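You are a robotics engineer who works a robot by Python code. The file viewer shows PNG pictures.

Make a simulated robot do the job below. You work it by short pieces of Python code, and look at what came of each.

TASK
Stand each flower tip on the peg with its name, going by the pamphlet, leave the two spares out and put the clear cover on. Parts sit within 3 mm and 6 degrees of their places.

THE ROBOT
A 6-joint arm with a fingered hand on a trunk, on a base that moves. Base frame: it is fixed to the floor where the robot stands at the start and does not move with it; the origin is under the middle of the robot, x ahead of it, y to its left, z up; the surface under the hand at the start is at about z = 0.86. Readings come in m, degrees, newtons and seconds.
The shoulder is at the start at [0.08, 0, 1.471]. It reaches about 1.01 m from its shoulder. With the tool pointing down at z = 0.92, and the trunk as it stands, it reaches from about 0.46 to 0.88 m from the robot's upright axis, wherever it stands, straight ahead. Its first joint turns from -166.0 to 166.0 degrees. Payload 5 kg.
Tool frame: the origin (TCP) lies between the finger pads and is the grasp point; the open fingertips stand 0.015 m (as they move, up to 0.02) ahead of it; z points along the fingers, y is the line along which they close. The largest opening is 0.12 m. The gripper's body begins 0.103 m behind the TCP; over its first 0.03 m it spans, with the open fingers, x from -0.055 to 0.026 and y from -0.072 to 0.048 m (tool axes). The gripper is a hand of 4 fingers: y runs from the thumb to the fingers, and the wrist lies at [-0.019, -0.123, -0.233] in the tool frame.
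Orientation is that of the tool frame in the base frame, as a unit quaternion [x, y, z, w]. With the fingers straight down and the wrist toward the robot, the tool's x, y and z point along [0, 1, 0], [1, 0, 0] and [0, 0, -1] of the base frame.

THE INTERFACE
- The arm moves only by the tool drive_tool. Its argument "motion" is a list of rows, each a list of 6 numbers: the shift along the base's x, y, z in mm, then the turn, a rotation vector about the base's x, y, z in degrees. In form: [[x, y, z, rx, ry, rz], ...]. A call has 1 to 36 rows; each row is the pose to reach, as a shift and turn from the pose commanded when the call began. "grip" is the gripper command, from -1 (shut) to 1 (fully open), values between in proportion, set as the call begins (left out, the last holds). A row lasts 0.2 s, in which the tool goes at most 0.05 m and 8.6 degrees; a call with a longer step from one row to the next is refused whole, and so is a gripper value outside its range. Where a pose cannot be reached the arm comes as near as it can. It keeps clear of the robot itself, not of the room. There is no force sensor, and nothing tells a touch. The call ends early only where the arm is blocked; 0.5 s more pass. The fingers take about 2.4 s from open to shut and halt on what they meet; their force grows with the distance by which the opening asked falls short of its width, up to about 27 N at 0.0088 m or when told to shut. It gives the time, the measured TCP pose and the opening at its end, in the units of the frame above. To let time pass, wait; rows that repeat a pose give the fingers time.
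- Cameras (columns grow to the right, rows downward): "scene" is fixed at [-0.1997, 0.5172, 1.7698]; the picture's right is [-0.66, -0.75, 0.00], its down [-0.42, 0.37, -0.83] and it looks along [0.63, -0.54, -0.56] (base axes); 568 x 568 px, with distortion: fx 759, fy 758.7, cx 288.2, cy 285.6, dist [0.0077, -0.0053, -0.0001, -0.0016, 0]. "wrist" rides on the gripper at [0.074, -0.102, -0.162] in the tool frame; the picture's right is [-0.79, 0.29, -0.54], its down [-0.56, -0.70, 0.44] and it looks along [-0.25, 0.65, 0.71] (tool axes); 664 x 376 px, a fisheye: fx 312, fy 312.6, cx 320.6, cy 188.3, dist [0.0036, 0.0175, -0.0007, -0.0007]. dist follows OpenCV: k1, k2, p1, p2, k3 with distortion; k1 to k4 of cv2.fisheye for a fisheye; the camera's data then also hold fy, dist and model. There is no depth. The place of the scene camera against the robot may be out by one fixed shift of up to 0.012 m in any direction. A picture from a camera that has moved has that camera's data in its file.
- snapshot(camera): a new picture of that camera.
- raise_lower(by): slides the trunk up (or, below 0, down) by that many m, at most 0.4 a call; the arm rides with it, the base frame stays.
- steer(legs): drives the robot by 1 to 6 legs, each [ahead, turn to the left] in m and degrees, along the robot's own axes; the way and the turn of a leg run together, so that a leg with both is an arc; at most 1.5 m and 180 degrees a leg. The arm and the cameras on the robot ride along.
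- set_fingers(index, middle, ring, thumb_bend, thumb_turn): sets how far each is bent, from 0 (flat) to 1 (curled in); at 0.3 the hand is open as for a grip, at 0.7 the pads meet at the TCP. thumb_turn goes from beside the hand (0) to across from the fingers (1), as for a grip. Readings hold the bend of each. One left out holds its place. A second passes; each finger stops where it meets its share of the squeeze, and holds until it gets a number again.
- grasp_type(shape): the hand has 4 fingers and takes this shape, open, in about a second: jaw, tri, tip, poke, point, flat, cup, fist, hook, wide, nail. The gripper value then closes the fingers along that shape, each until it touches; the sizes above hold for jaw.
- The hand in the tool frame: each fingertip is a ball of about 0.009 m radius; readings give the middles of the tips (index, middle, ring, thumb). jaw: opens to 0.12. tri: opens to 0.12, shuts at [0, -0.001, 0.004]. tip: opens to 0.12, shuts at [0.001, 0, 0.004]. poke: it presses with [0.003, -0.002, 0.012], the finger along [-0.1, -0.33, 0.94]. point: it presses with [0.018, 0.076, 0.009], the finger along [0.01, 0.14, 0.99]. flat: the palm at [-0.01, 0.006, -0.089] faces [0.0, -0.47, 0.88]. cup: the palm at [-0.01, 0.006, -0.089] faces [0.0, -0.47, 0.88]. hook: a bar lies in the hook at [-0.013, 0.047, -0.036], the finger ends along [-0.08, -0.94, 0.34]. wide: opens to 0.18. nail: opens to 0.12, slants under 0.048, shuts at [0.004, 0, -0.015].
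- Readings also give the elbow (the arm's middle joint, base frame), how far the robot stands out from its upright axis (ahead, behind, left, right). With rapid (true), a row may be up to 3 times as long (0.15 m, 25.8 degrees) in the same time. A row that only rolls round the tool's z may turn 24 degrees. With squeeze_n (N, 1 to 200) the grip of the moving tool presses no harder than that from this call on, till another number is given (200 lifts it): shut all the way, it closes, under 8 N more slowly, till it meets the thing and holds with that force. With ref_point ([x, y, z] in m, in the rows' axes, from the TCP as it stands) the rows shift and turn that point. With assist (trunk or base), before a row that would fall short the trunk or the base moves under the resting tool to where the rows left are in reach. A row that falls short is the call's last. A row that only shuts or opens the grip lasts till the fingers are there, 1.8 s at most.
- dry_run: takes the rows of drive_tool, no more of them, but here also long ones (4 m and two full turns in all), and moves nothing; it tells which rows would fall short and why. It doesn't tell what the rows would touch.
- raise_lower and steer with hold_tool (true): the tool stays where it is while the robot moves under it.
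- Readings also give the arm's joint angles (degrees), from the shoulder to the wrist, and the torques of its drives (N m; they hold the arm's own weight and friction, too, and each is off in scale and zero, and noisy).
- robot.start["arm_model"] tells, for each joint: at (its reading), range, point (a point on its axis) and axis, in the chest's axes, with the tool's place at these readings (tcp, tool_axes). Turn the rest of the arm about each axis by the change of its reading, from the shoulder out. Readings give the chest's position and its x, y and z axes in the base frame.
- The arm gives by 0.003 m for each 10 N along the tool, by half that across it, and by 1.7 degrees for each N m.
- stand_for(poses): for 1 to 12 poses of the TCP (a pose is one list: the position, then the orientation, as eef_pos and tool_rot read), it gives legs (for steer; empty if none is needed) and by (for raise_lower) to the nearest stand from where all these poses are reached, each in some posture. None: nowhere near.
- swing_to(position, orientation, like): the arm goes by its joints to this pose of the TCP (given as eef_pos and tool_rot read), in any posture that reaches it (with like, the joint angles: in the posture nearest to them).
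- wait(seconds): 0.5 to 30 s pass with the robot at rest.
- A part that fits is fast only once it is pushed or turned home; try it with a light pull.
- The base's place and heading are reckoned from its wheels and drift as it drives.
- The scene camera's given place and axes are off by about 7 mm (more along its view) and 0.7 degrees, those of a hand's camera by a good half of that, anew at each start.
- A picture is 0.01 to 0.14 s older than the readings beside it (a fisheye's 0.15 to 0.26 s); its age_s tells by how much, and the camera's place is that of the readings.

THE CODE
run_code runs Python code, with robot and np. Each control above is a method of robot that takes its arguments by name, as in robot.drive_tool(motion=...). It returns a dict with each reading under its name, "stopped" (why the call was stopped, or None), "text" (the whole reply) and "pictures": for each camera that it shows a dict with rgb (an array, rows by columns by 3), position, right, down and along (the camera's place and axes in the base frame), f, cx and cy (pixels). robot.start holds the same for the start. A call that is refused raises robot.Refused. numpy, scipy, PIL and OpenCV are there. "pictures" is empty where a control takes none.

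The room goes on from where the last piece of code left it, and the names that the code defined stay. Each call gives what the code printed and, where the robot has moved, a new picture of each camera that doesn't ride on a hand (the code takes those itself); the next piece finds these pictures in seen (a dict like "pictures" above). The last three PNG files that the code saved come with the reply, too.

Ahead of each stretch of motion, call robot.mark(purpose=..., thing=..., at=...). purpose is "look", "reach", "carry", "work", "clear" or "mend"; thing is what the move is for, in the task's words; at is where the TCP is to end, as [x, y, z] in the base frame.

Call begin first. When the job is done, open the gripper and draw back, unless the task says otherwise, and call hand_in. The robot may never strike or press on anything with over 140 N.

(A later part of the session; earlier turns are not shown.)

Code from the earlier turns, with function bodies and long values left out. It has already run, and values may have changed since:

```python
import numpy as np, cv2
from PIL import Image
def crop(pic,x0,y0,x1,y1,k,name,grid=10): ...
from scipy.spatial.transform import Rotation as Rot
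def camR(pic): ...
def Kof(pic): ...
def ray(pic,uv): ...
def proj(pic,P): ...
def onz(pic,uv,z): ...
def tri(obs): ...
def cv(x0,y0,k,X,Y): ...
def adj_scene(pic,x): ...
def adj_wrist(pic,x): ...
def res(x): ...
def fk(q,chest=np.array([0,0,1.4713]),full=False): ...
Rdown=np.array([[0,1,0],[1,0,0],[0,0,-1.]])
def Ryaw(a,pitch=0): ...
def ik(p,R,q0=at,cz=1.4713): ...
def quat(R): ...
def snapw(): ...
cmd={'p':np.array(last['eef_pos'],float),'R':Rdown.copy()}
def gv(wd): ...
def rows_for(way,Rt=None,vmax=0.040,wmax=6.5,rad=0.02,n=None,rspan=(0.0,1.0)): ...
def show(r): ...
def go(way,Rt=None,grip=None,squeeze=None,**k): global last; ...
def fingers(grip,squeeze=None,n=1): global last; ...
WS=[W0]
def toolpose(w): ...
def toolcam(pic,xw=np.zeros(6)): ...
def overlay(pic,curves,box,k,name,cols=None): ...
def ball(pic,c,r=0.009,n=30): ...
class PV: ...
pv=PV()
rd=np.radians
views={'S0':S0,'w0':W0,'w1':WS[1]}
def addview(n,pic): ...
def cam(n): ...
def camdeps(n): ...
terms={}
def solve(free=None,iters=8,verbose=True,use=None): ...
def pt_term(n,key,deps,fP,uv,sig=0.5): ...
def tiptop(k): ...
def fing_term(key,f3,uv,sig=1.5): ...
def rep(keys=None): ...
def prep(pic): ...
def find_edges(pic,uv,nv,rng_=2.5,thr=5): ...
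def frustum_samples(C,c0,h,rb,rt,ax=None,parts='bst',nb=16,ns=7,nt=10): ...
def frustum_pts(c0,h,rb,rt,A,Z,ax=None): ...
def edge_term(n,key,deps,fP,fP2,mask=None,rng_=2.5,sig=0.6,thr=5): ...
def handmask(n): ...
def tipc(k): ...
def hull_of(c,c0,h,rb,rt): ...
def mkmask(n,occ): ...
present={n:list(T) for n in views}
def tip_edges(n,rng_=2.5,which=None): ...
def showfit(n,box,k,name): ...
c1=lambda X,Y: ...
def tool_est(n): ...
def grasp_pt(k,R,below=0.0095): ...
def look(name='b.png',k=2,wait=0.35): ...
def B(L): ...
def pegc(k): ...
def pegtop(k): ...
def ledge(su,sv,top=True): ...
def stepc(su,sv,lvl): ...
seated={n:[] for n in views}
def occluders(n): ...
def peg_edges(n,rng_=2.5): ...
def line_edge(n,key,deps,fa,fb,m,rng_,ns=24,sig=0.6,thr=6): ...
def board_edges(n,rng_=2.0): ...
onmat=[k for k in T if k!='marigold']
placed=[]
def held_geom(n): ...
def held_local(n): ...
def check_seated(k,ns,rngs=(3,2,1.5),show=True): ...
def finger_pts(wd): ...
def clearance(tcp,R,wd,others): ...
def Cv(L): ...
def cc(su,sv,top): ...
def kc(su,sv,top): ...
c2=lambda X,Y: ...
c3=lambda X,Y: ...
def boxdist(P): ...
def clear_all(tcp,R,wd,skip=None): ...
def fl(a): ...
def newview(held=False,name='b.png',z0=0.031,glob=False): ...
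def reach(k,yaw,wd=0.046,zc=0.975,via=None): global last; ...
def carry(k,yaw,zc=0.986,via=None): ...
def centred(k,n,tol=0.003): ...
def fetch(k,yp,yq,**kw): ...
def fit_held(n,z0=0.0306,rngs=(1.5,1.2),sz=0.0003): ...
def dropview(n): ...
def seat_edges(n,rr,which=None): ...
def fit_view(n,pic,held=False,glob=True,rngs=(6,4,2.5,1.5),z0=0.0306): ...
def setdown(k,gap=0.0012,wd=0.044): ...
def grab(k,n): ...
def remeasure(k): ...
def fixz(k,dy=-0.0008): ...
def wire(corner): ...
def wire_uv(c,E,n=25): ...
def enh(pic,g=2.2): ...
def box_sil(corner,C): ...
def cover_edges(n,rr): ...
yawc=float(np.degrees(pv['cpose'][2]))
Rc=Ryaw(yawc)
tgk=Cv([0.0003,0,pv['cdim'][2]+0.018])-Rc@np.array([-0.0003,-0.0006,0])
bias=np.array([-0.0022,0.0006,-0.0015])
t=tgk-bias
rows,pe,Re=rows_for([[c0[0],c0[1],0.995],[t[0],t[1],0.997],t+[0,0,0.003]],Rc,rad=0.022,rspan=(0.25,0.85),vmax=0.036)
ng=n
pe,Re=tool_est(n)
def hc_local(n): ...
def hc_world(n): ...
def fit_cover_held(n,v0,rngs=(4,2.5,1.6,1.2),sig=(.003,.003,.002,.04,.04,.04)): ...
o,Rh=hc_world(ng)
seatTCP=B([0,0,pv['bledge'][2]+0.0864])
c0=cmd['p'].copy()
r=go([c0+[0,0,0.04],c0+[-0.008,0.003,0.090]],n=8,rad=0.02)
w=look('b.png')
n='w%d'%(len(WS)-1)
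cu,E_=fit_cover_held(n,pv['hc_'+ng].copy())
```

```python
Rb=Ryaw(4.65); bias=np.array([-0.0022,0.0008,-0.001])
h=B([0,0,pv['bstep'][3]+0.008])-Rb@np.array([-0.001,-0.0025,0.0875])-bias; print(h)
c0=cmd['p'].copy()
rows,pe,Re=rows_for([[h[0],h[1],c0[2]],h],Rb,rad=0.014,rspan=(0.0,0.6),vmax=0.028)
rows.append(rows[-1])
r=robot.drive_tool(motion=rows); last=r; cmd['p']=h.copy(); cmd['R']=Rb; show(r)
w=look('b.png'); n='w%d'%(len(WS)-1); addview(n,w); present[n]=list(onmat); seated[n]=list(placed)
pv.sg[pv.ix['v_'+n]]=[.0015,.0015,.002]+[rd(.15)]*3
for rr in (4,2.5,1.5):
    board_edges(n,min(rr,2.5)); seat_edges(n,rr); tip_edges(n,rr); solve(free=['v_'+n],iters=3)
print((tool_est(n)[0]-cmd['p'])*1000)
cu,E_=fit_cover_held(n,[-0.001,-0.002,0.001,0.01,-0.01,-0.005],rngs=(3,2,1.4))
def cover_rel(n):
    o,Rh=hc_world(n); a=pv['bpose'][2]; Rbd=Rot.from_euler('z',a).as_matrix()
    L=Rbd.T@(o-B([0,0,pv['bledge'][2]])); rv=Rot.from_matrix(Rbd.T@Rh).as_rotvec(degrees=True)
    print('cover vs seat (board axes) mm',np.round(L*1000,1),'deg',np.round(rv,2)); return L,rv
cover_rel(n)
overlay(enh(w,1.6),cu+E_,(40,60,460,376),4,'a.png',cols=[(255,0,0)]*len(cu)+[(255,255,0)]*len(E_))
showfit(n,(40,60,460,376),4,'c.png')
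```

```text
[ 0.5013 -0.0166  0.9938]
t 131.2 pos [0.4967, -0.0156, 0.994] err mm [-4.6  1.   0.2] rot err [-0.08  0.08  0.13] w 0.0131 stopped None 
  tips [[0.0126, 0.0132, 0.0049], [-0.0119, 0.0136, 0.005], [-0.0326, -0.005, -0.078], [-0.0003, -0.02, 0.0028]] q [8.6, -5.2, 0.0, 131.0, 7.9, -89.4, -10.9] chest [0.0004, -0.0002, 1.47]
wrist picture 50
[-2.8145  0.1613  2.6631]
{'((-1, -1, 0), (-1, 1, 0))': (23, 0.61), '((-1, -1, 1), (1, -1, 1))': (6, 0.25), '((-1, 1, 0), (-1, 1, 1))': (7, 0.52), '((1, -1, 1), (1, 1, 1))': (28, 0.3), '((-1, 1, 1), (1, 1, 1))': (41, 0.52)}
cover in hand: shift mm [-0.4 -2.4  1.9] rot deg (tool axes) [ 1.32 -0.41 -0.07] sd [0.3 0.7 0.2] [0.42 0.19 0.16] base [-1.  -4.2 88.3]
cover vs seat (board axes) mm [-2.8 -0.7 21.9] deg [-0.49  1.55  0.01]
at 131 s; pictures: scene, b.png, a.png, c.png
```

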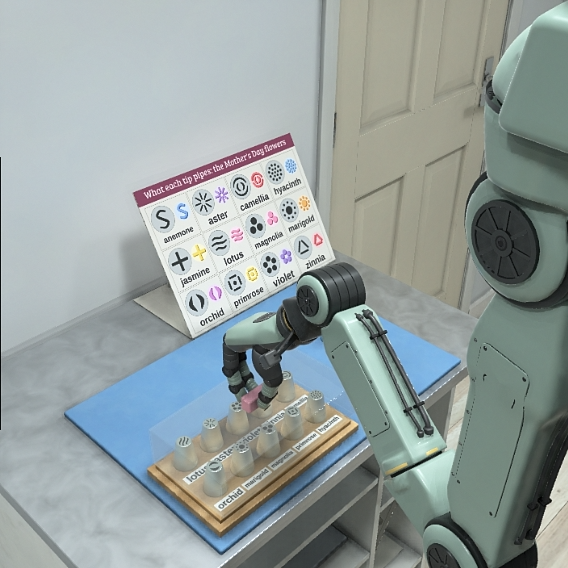

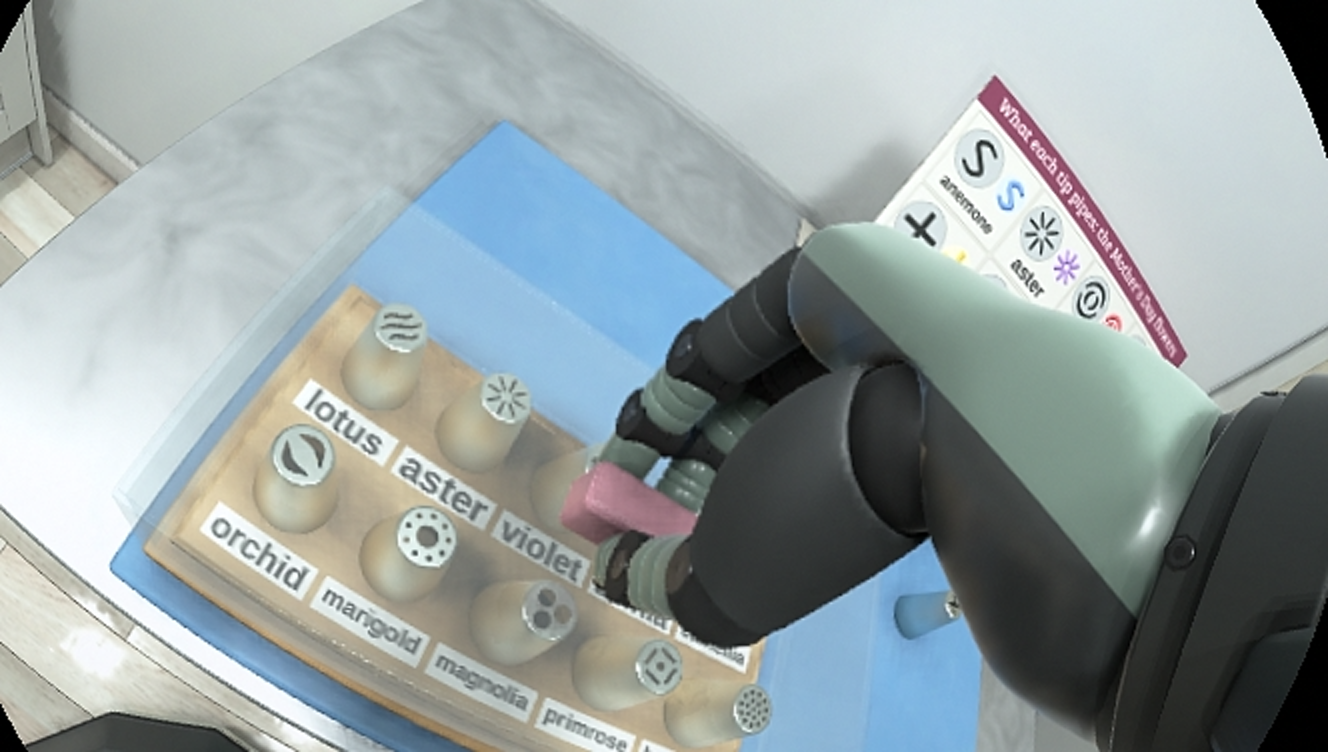

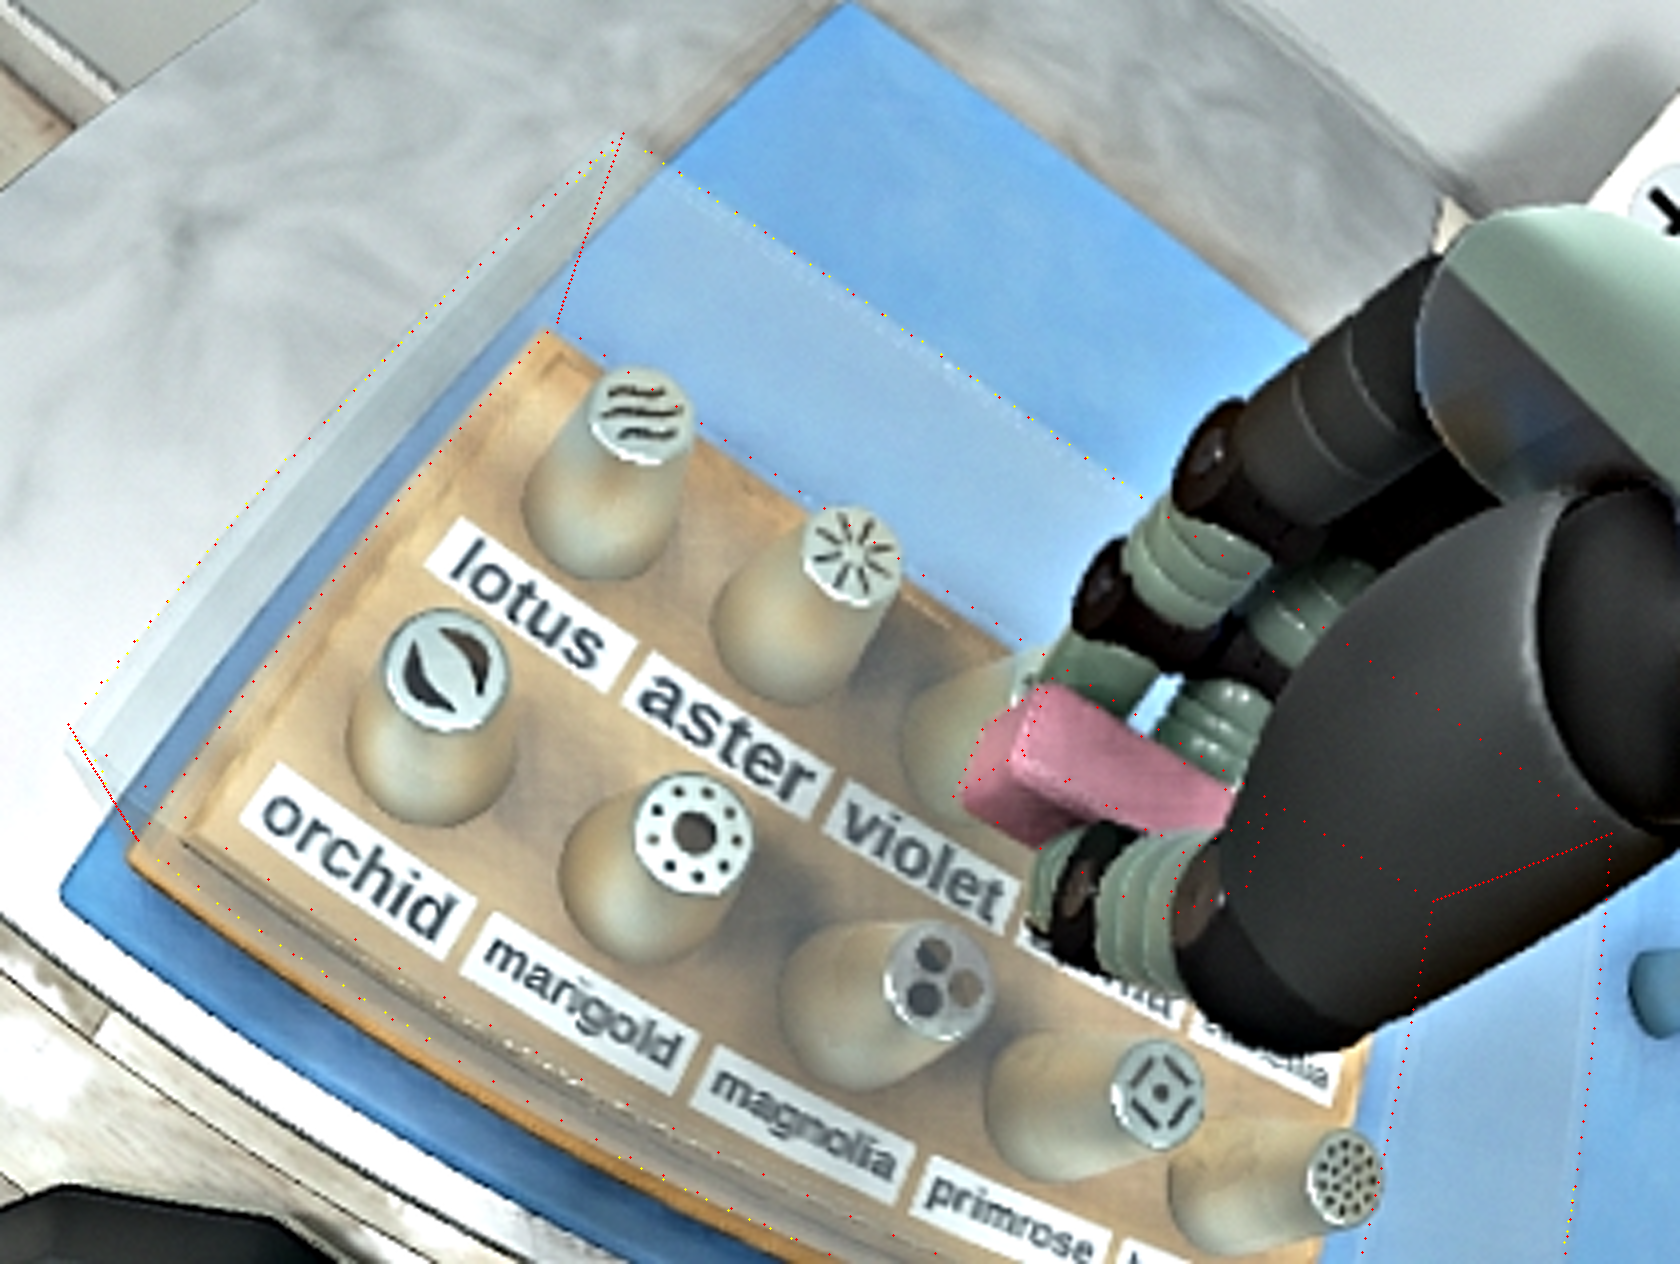

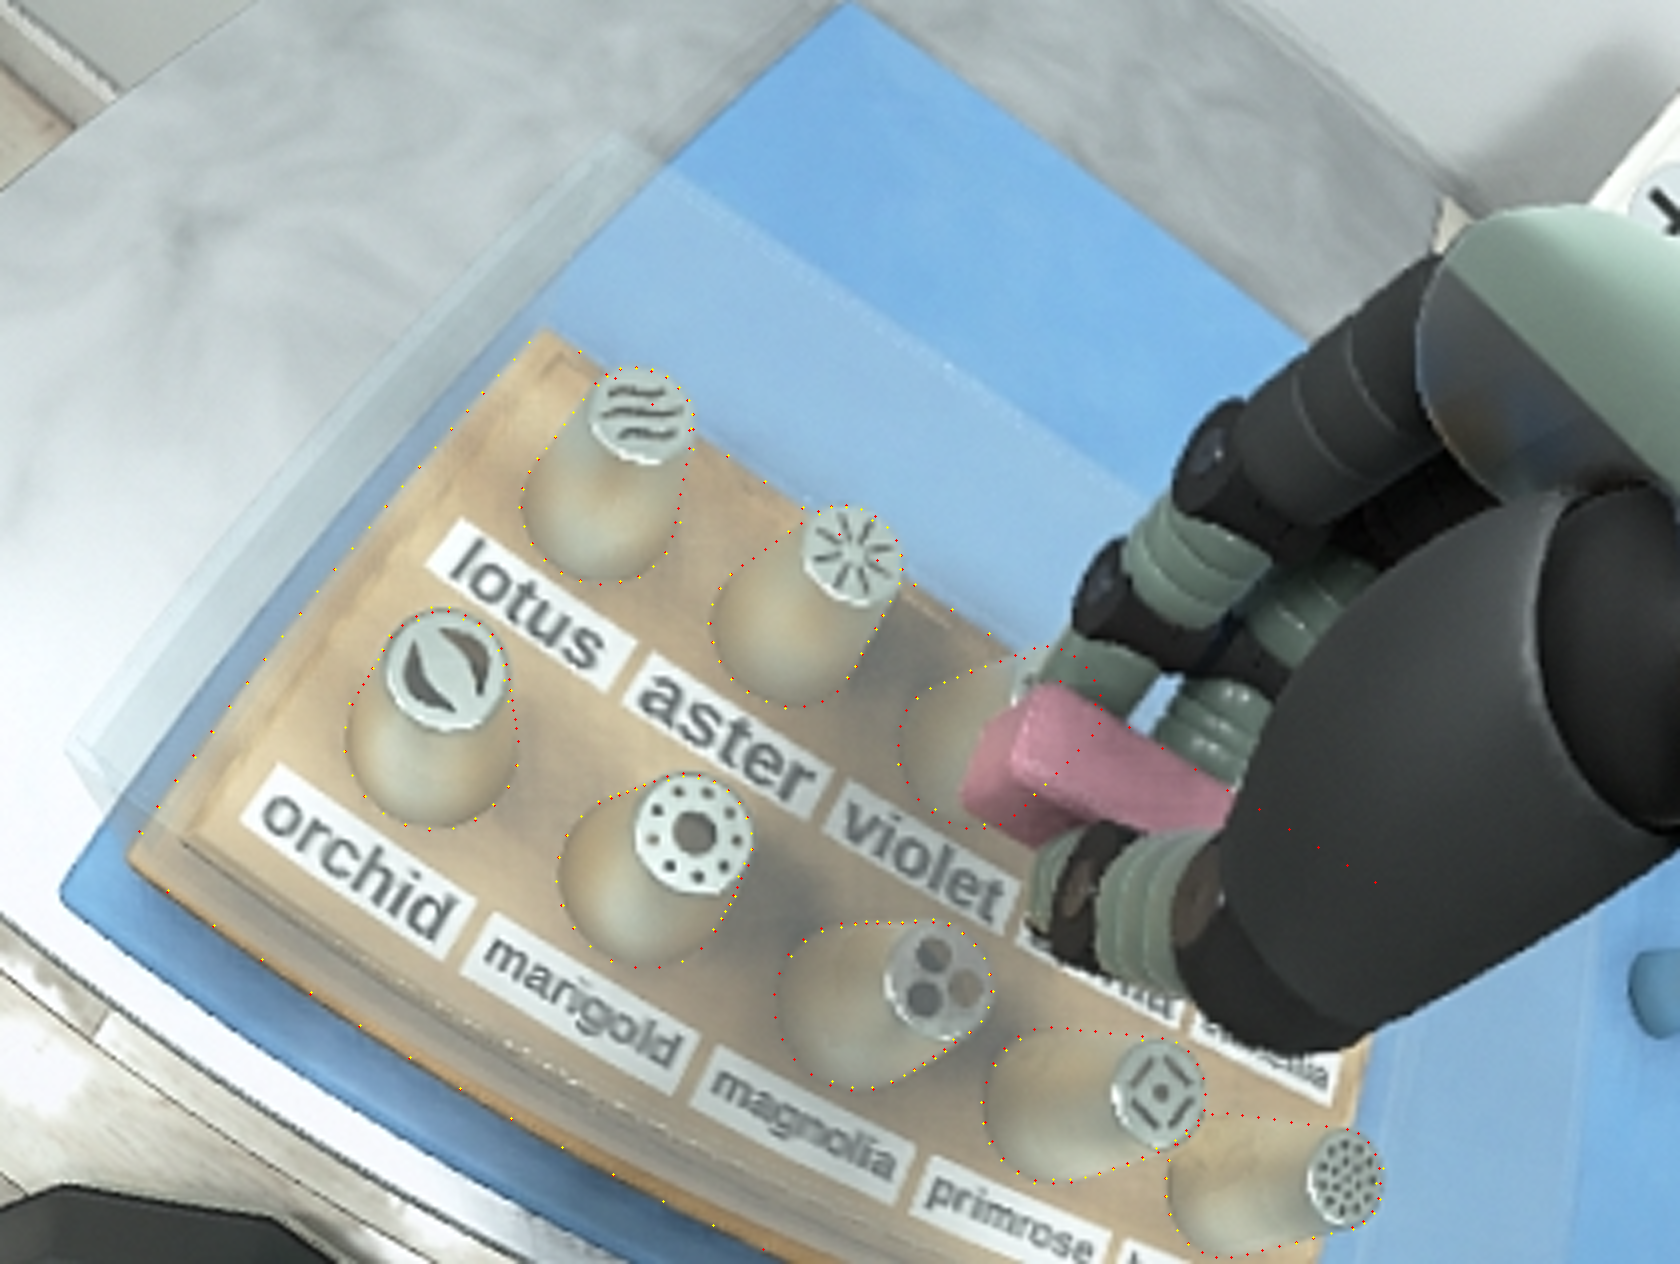

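```python
def strip(ns,box,k,name,g=2.2):
    x0,y0,x1,y1=box; ims=[]
    for n_ in ns:
        crop(enh(views[n_],g),x0,y0,x1,y1,k,'tmp_.jpg'); ims.append(np.array(Image.open('tmp_.jpg')))
    Image.fromarray(np.hstack(ims)).save(name)
strip(['w48','w49','w50'],(50,225,105,295),10,'a.png')
strip(['w48','w49','w50'],(165,80,220,160),10,'b.png')
crop(enh(views['w50'],2.2),130,290,460,376,5,'c.png')
```

```text
at 131 s; pictures: a.png, b.png, c.png
```

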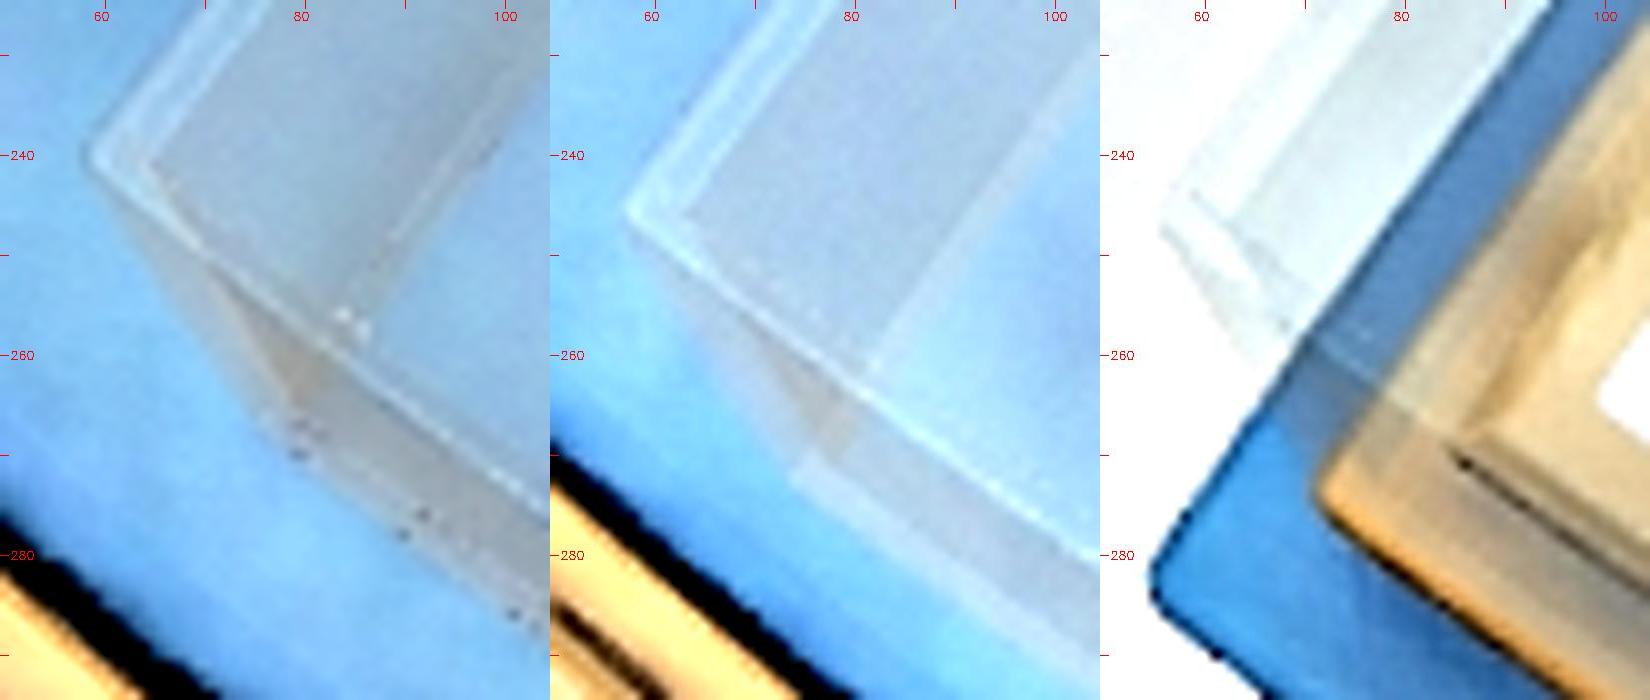

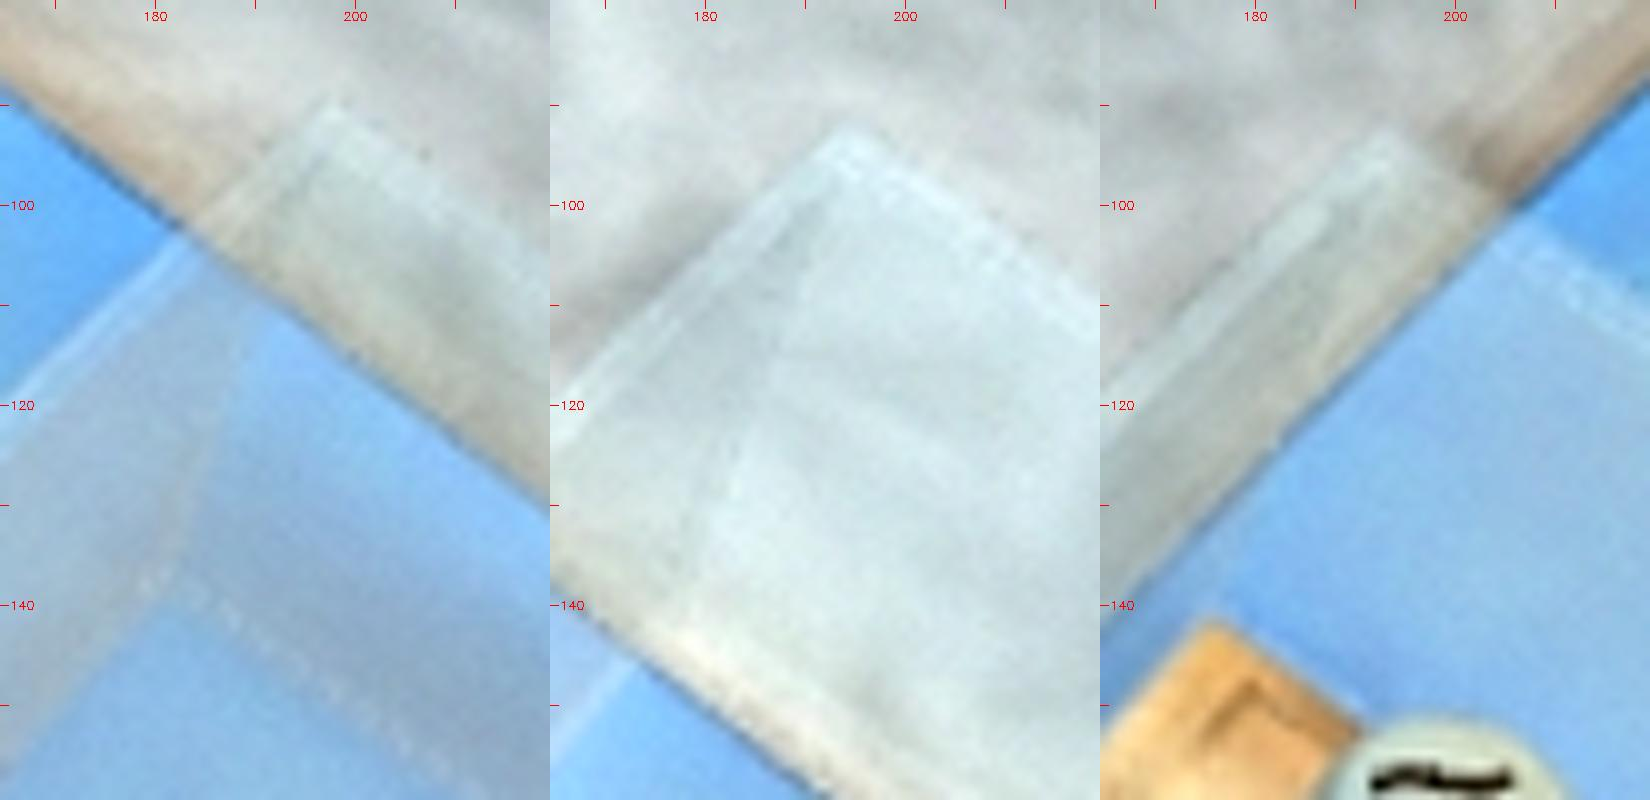

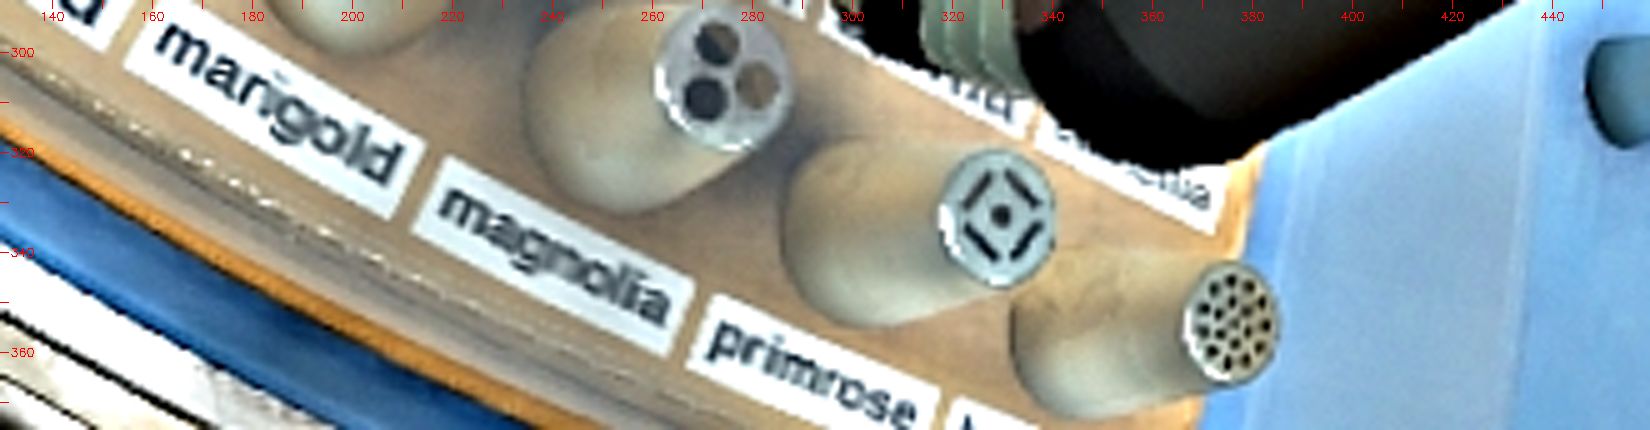

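```python
tcc=toolcam(views['w50'],pv['mount'].copy())
def hcorner(n,su,sv,top): o,Rh=hc_local(n); a,b,h=pv['cdim']; return o+Rh@np.array([su*a,sv*b,h*top])
def hk(n,su,sv,top): o,Rh=hc_local(n); a,b,h,u0,v0=pv['knob']; return o+Rh@np.array([u0+su*a,v0+sv*b,pv['cdim'][2]+h*top])
obs48={(-1,1,1):(58.3,240.2),(-1,1,0):(77.5,268.7),(1,1,1):(197.3,89.2)}
obs={'w49':{(-1,1,1):(56.9,245.8),(-1,1,0):(73.6,272.4),(1,1,1):(194.3,91.8)},'w50':{(-1,1,1):(55.5,246.4),(-1,1,0):(72.7,272.8),(1,1,1):(193.4,91.9)}}
for c_ in obs48: print(c_,proj(tcc,hcorner('w48',*c_))-obs48[c_])
# knob shift in the picture by template match
def kshift(a,b):
    def pink(n_):
        im=views[n_]['rgb'].astype(np.float32); return np.clip((im[...,0]-im[...,1])/(im.sum(-1)+1),0,0.1)[225:275,274:320]
    A=cv2.resize(pink(a),None,fx=8,fy=8,interpolation=cv2.INTER_CUBIC); Bm=cv2.resize(pink(b),None,fx=8,fy=8,interpolation=cv2.INTER_CUBIC)
    m=cv2.matchTemplate(Bm,A[24:-24,24:-130],cv2.TM_SQDIFF)[:,:49]; j=np.unravel_index(np.argmin(m),m.shape); return np.array([j[1]-24,j[0]-24])/8
res_={}
for n_ in ('w49','w50'):
    ks=kshift('w48',n_); print('knob shift',ks); nm='hc_'+n_
    pv.set(nm,pv['hc_w48'].copy(),mu=True); pv.sg[pv.ix[nm]]=[.001,.0015,.0015,.04,.04,.04]
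    tg_={c_:np.array(obs[n_][c_])+proj(tcc,hcorner('w48',*c_))-obs48[c_] for c_ in obs48}; kt=proj(tcc,hk('w48',0,1,0.5))+ks
    terms[('p','hc','m')]=([nm],lambda:np.r_[np.concatenate([(proj(tcc,hcorner(n_,*c_))-tg_[c_])/0.5 for c_ in tg_]),(proj(tcc,hk(n_,0,1,0.5))-kt)/0.4])
    solve(free=[nm]); print(n_,terms[('p','hc','m')][1]().round(1),np.round(pv[nm][:3]*1000,1),np.degrees(pv[nm][3:]).round(2),np.round(hc_local(n_)[0]*1000,1))
    if n_=='w50': cover_rel('w50')
    v0=pv[nm].copy(); cu,E_=fit_cover_held(n_,v0,rngs=(1.3,1.1),sig=(.001,.001,.001,.02,.02,.02))
    terms.pop(('p','hc','m'))
    overlay(enh(views[n_],1.8),cu+E_,(40,60,460,376),4,'a.png' if n_=='w49' else 'b.png',cols=[(255,0,0)]*len(cu)+[(255,255,0)]*len(E_))
L,rv=cover_rel('w50')
o,Rh=hc_world('w50'); a_,b_,h_=pv['cdim']; cw=lambda su,sv,top:o+Rh@np.array([su*a_,sv*b_,h_*top])
S2=dict(seen['scene']); S2=adj_scene(S2,pv['scene'])
overlay(enh(S2,2),wire_uv(S2,wire(cw),25),(135,330,375,545),7,'c.png')
```

```text
(-1, 1, 1) [-0.6812  0.7925]
(-1, 1, 0) [-1.9813 -0.8397]
(1, 1, 1) [0.0453 0.2768]
knob shift [-0.375  0.75 ]
w49 [-0.1 -2.1  1.3  1.8 -1.  -1.6 -0.   1.2] [-1.8 -1.9  2.2] [ 1.4   1.07 -1.36] [-0.3 -3.9 88.6]
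{'((-1, -1, 0), (-1, 1, 0))': (30, 0.12), '((-1, -1, 1), (1, -1, 1))': (6, 0.14), '((-1, 1, 0), (-1, 1, 1))': (11, 0.14), '((1, -1, 1), (1, 1, 1))': (21, 0.3), '((-1, 1, 1), (1, 1, 1))': (59, 0.11)}
cover in hand: shift mm [-1.7 -2.2  1.6] rot deg (tool axes) [ 1.22  0.71 -1.21] sd [0.1 0.3 0.2] [0.17 0.12 0.08] base [-0.8 -3.9 88. ]
knob shift [-2.125  1.375]
w50 [-0.  -2.   1.3  1.4 -1.5 -1.4  0.4  1.3] [-1.1 -2.7  2.8] [ 1.22  1.09 -1.33] [ 0.4 -4.4 89.1]
cover vs seat (board axes) mm [-2.9  0.7 21. ] deg [1.01 1.45 1.28]
{'((-1, -1, 0), (-1, 1, 0))': (13, 0.13), '((-1, 1, 0), (-1, 1, 1))': (7, 0.31), '((1, -1, 1), (1, 1, 1))': (20, 0.3), '((-1, 1, 1), (1, 1, 1))': (46, 0.5)}
cover in hand: shift mm [-1.  -3.1  2. ] rot deg (tool axes) [ 1.14  0.78 -1.1 ] sd [0.2 0.3 0.4] [0.19 0.25 0.1 ] base [ 0.1 -4.7 88.4]
cover vs seat (board axes) mm [-3.2  0.4 21.7] deg [0.7  1.37 1.05]
at 131 s; pictures: a.png, b.png, c.png
```

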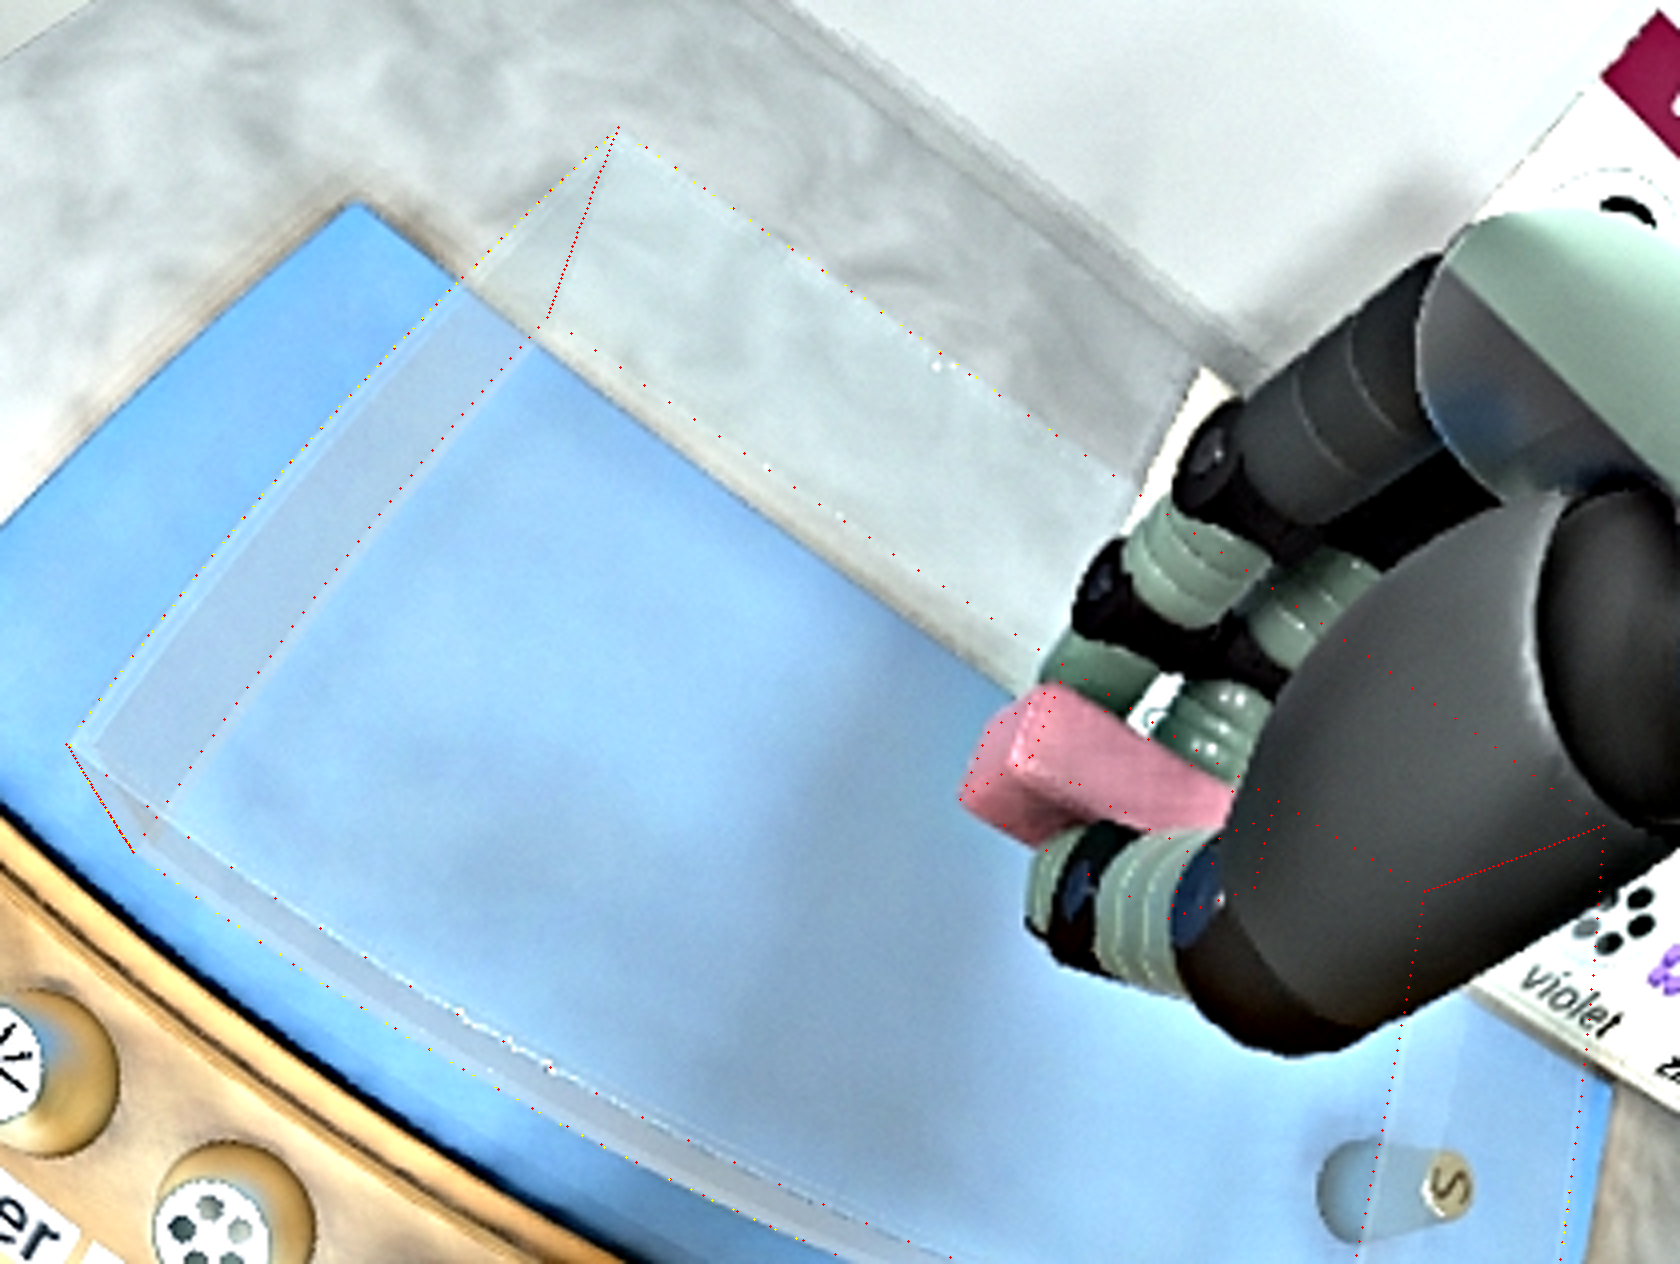

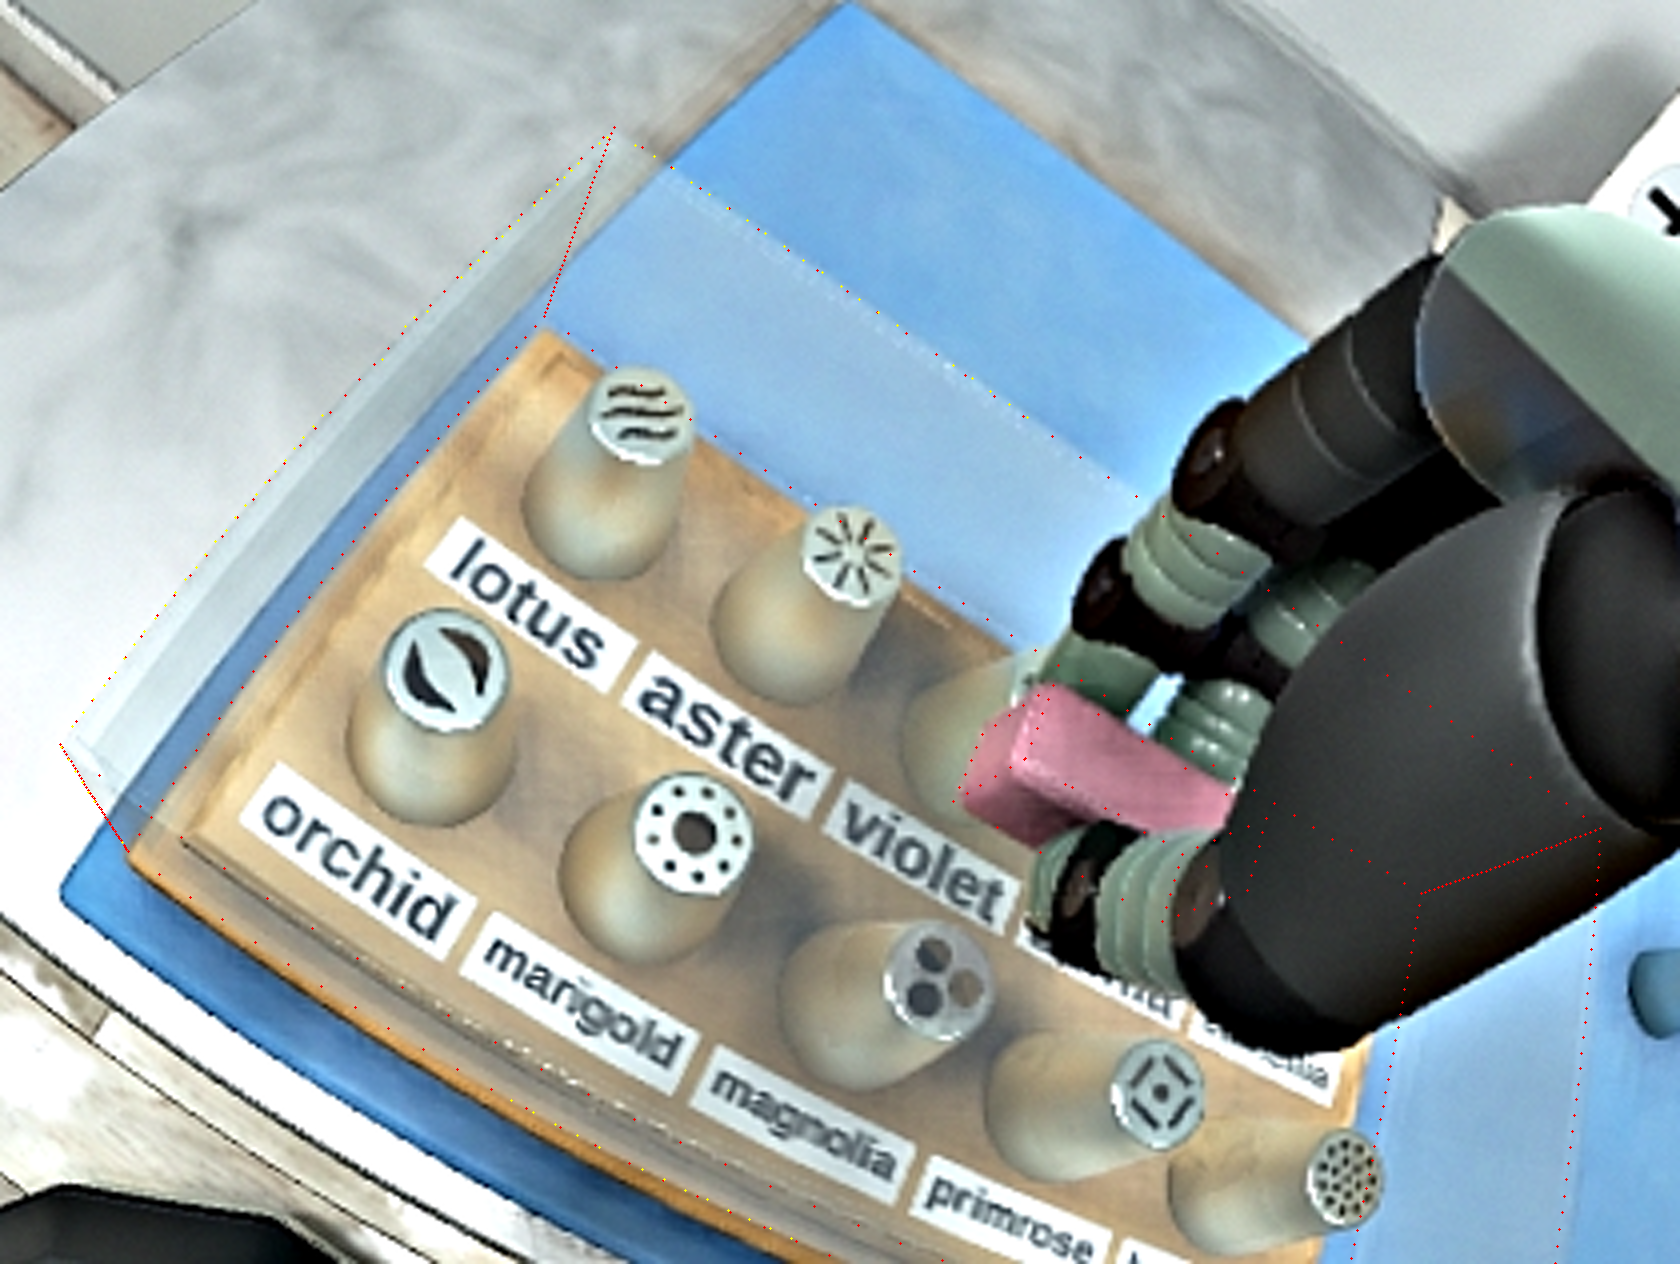

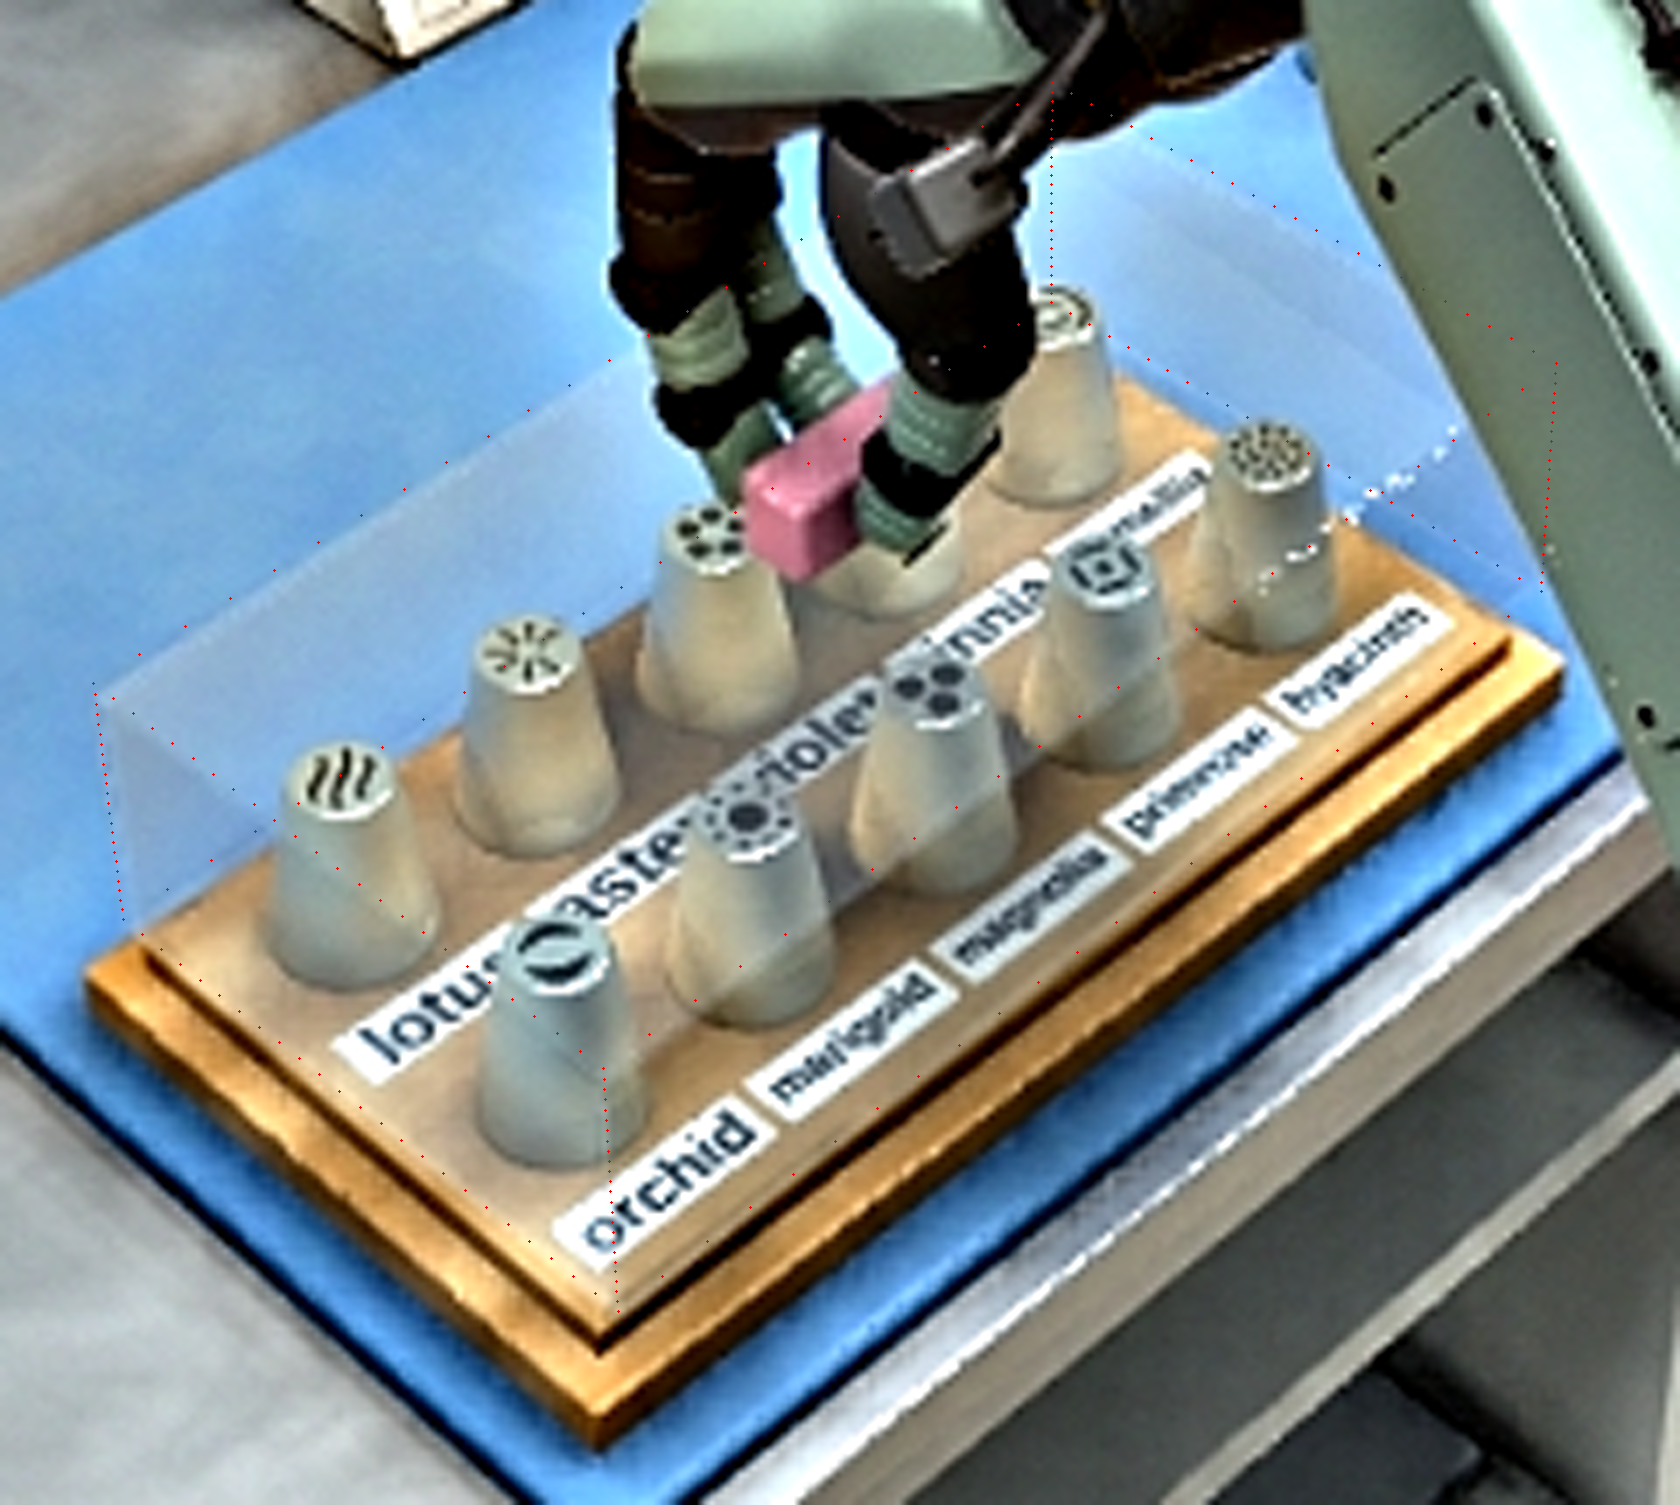

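```python
Rbd=Rot.from_euler('z',pv['bpose'][2]).as_matrix()
def cover_move(shift_b,rot_b,n_,nrows=5,extra=1):
    global last
    base=cmd['R']@hc_local(n_)[0]; dR=Rot.from_rotvec(Rbd@np.array(rot_b),degrees=True).as_matrix()
    pn=cmd['p']+base+Rbd@np.array(shift_b)-dR@base; Rn=dR@cmd['R']
    rows,pe,Re=rows_for([pn],Rn,n=nrows); rows+= [rows[-1]]*extra
    r=robot.drive_tool(motion=rows); last=r; cmd['p']=pn; cmd['R']=Rn; show(r); return r
def cover_view(v0,rngs=(1.5,1.2)):
    w=look('b.png'); n='w%d'%(len(WS)-1); addview(n,w); present[n]=list(onmat); seated[n]=list(placed)
    pv.sg[pv.ix['v_'+n]]=[.0015,.0015,.002]+[rd(.15)]*3
    for rr in (4,2.5,1.5):
        board_edges(n,min(rr,2.)); seat_edges(n,rr); tip_edges(n,rr); solve(free=['v_'+n],iters=3)
    print('tcp-cmd',(tool_est(n)[0]-cmd['p'])*1000)
    cu,E_=fit_cover_held(n,v0,rngs=rngs,sig=(.001,.001,.001,.01,.01,.01)); cover_rel(n)
    overlay(enh(w,1.8),cu+E_,(40,60,460,376),4,'a.png',cols=[(255,0,0)]*len(cu)+[(255,255,0)]*len(E_)); return n
cover_move([0.0025,-0.0002,-0.007],[-0.65,-1.35,-1.1],'w50',nrows=4)
n=cover_view(pv['hc_w50'].copy())
strip(['w50',n],(50,225,105,295),12,'c.png')
```

```text
t 132.3 pos [0.4992, -0.015, 0.9874] err mm [-2.4  0.8  0.6] rot err [-0.07  0.08  0.26] w 0.0135 stopped None 
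  tips [[0.0126, 0.0132, 0.0049], [-0.0112, 0.0141, 0.005], [-0.0326, -0.005, -0.078], [-0.0003, -0.0204, 0.003]] q [7.7, -6.7, 0.0, 130.6, 6.5, -86.2, -9.9] chest [0.0004, -0.0002, 1.47]
wrist picture 51
tcp-cmd [-2.6702  0.3912  1.235 ]
{'((-1, -1, 0), (-1, 1, 0))': (12, 0.41), '((-1, -1, 1), (1, -1, 1))': (6, 0.1), '((1, -1, 1), (1, 1, 1))': (16, 0.34), '((-1, 1, 1), (1, 1, 1))': (37, 0.37)}
cover in hand: shift mm [-1.3 -3.3  1.2] rot deg (tool axes) [ 1.39  0.86 -0.78] sd [0.2 0.6 0.2] [0.39 0.18 0.17] base [-0.  -5.3 87.6]
cover vs seat (board axes) mm [-1.4  0.5 14.1] deg [ 0.28  0.38 -0.33]
at 132 s; pictures: scene, b.png, a.png, c.png
```

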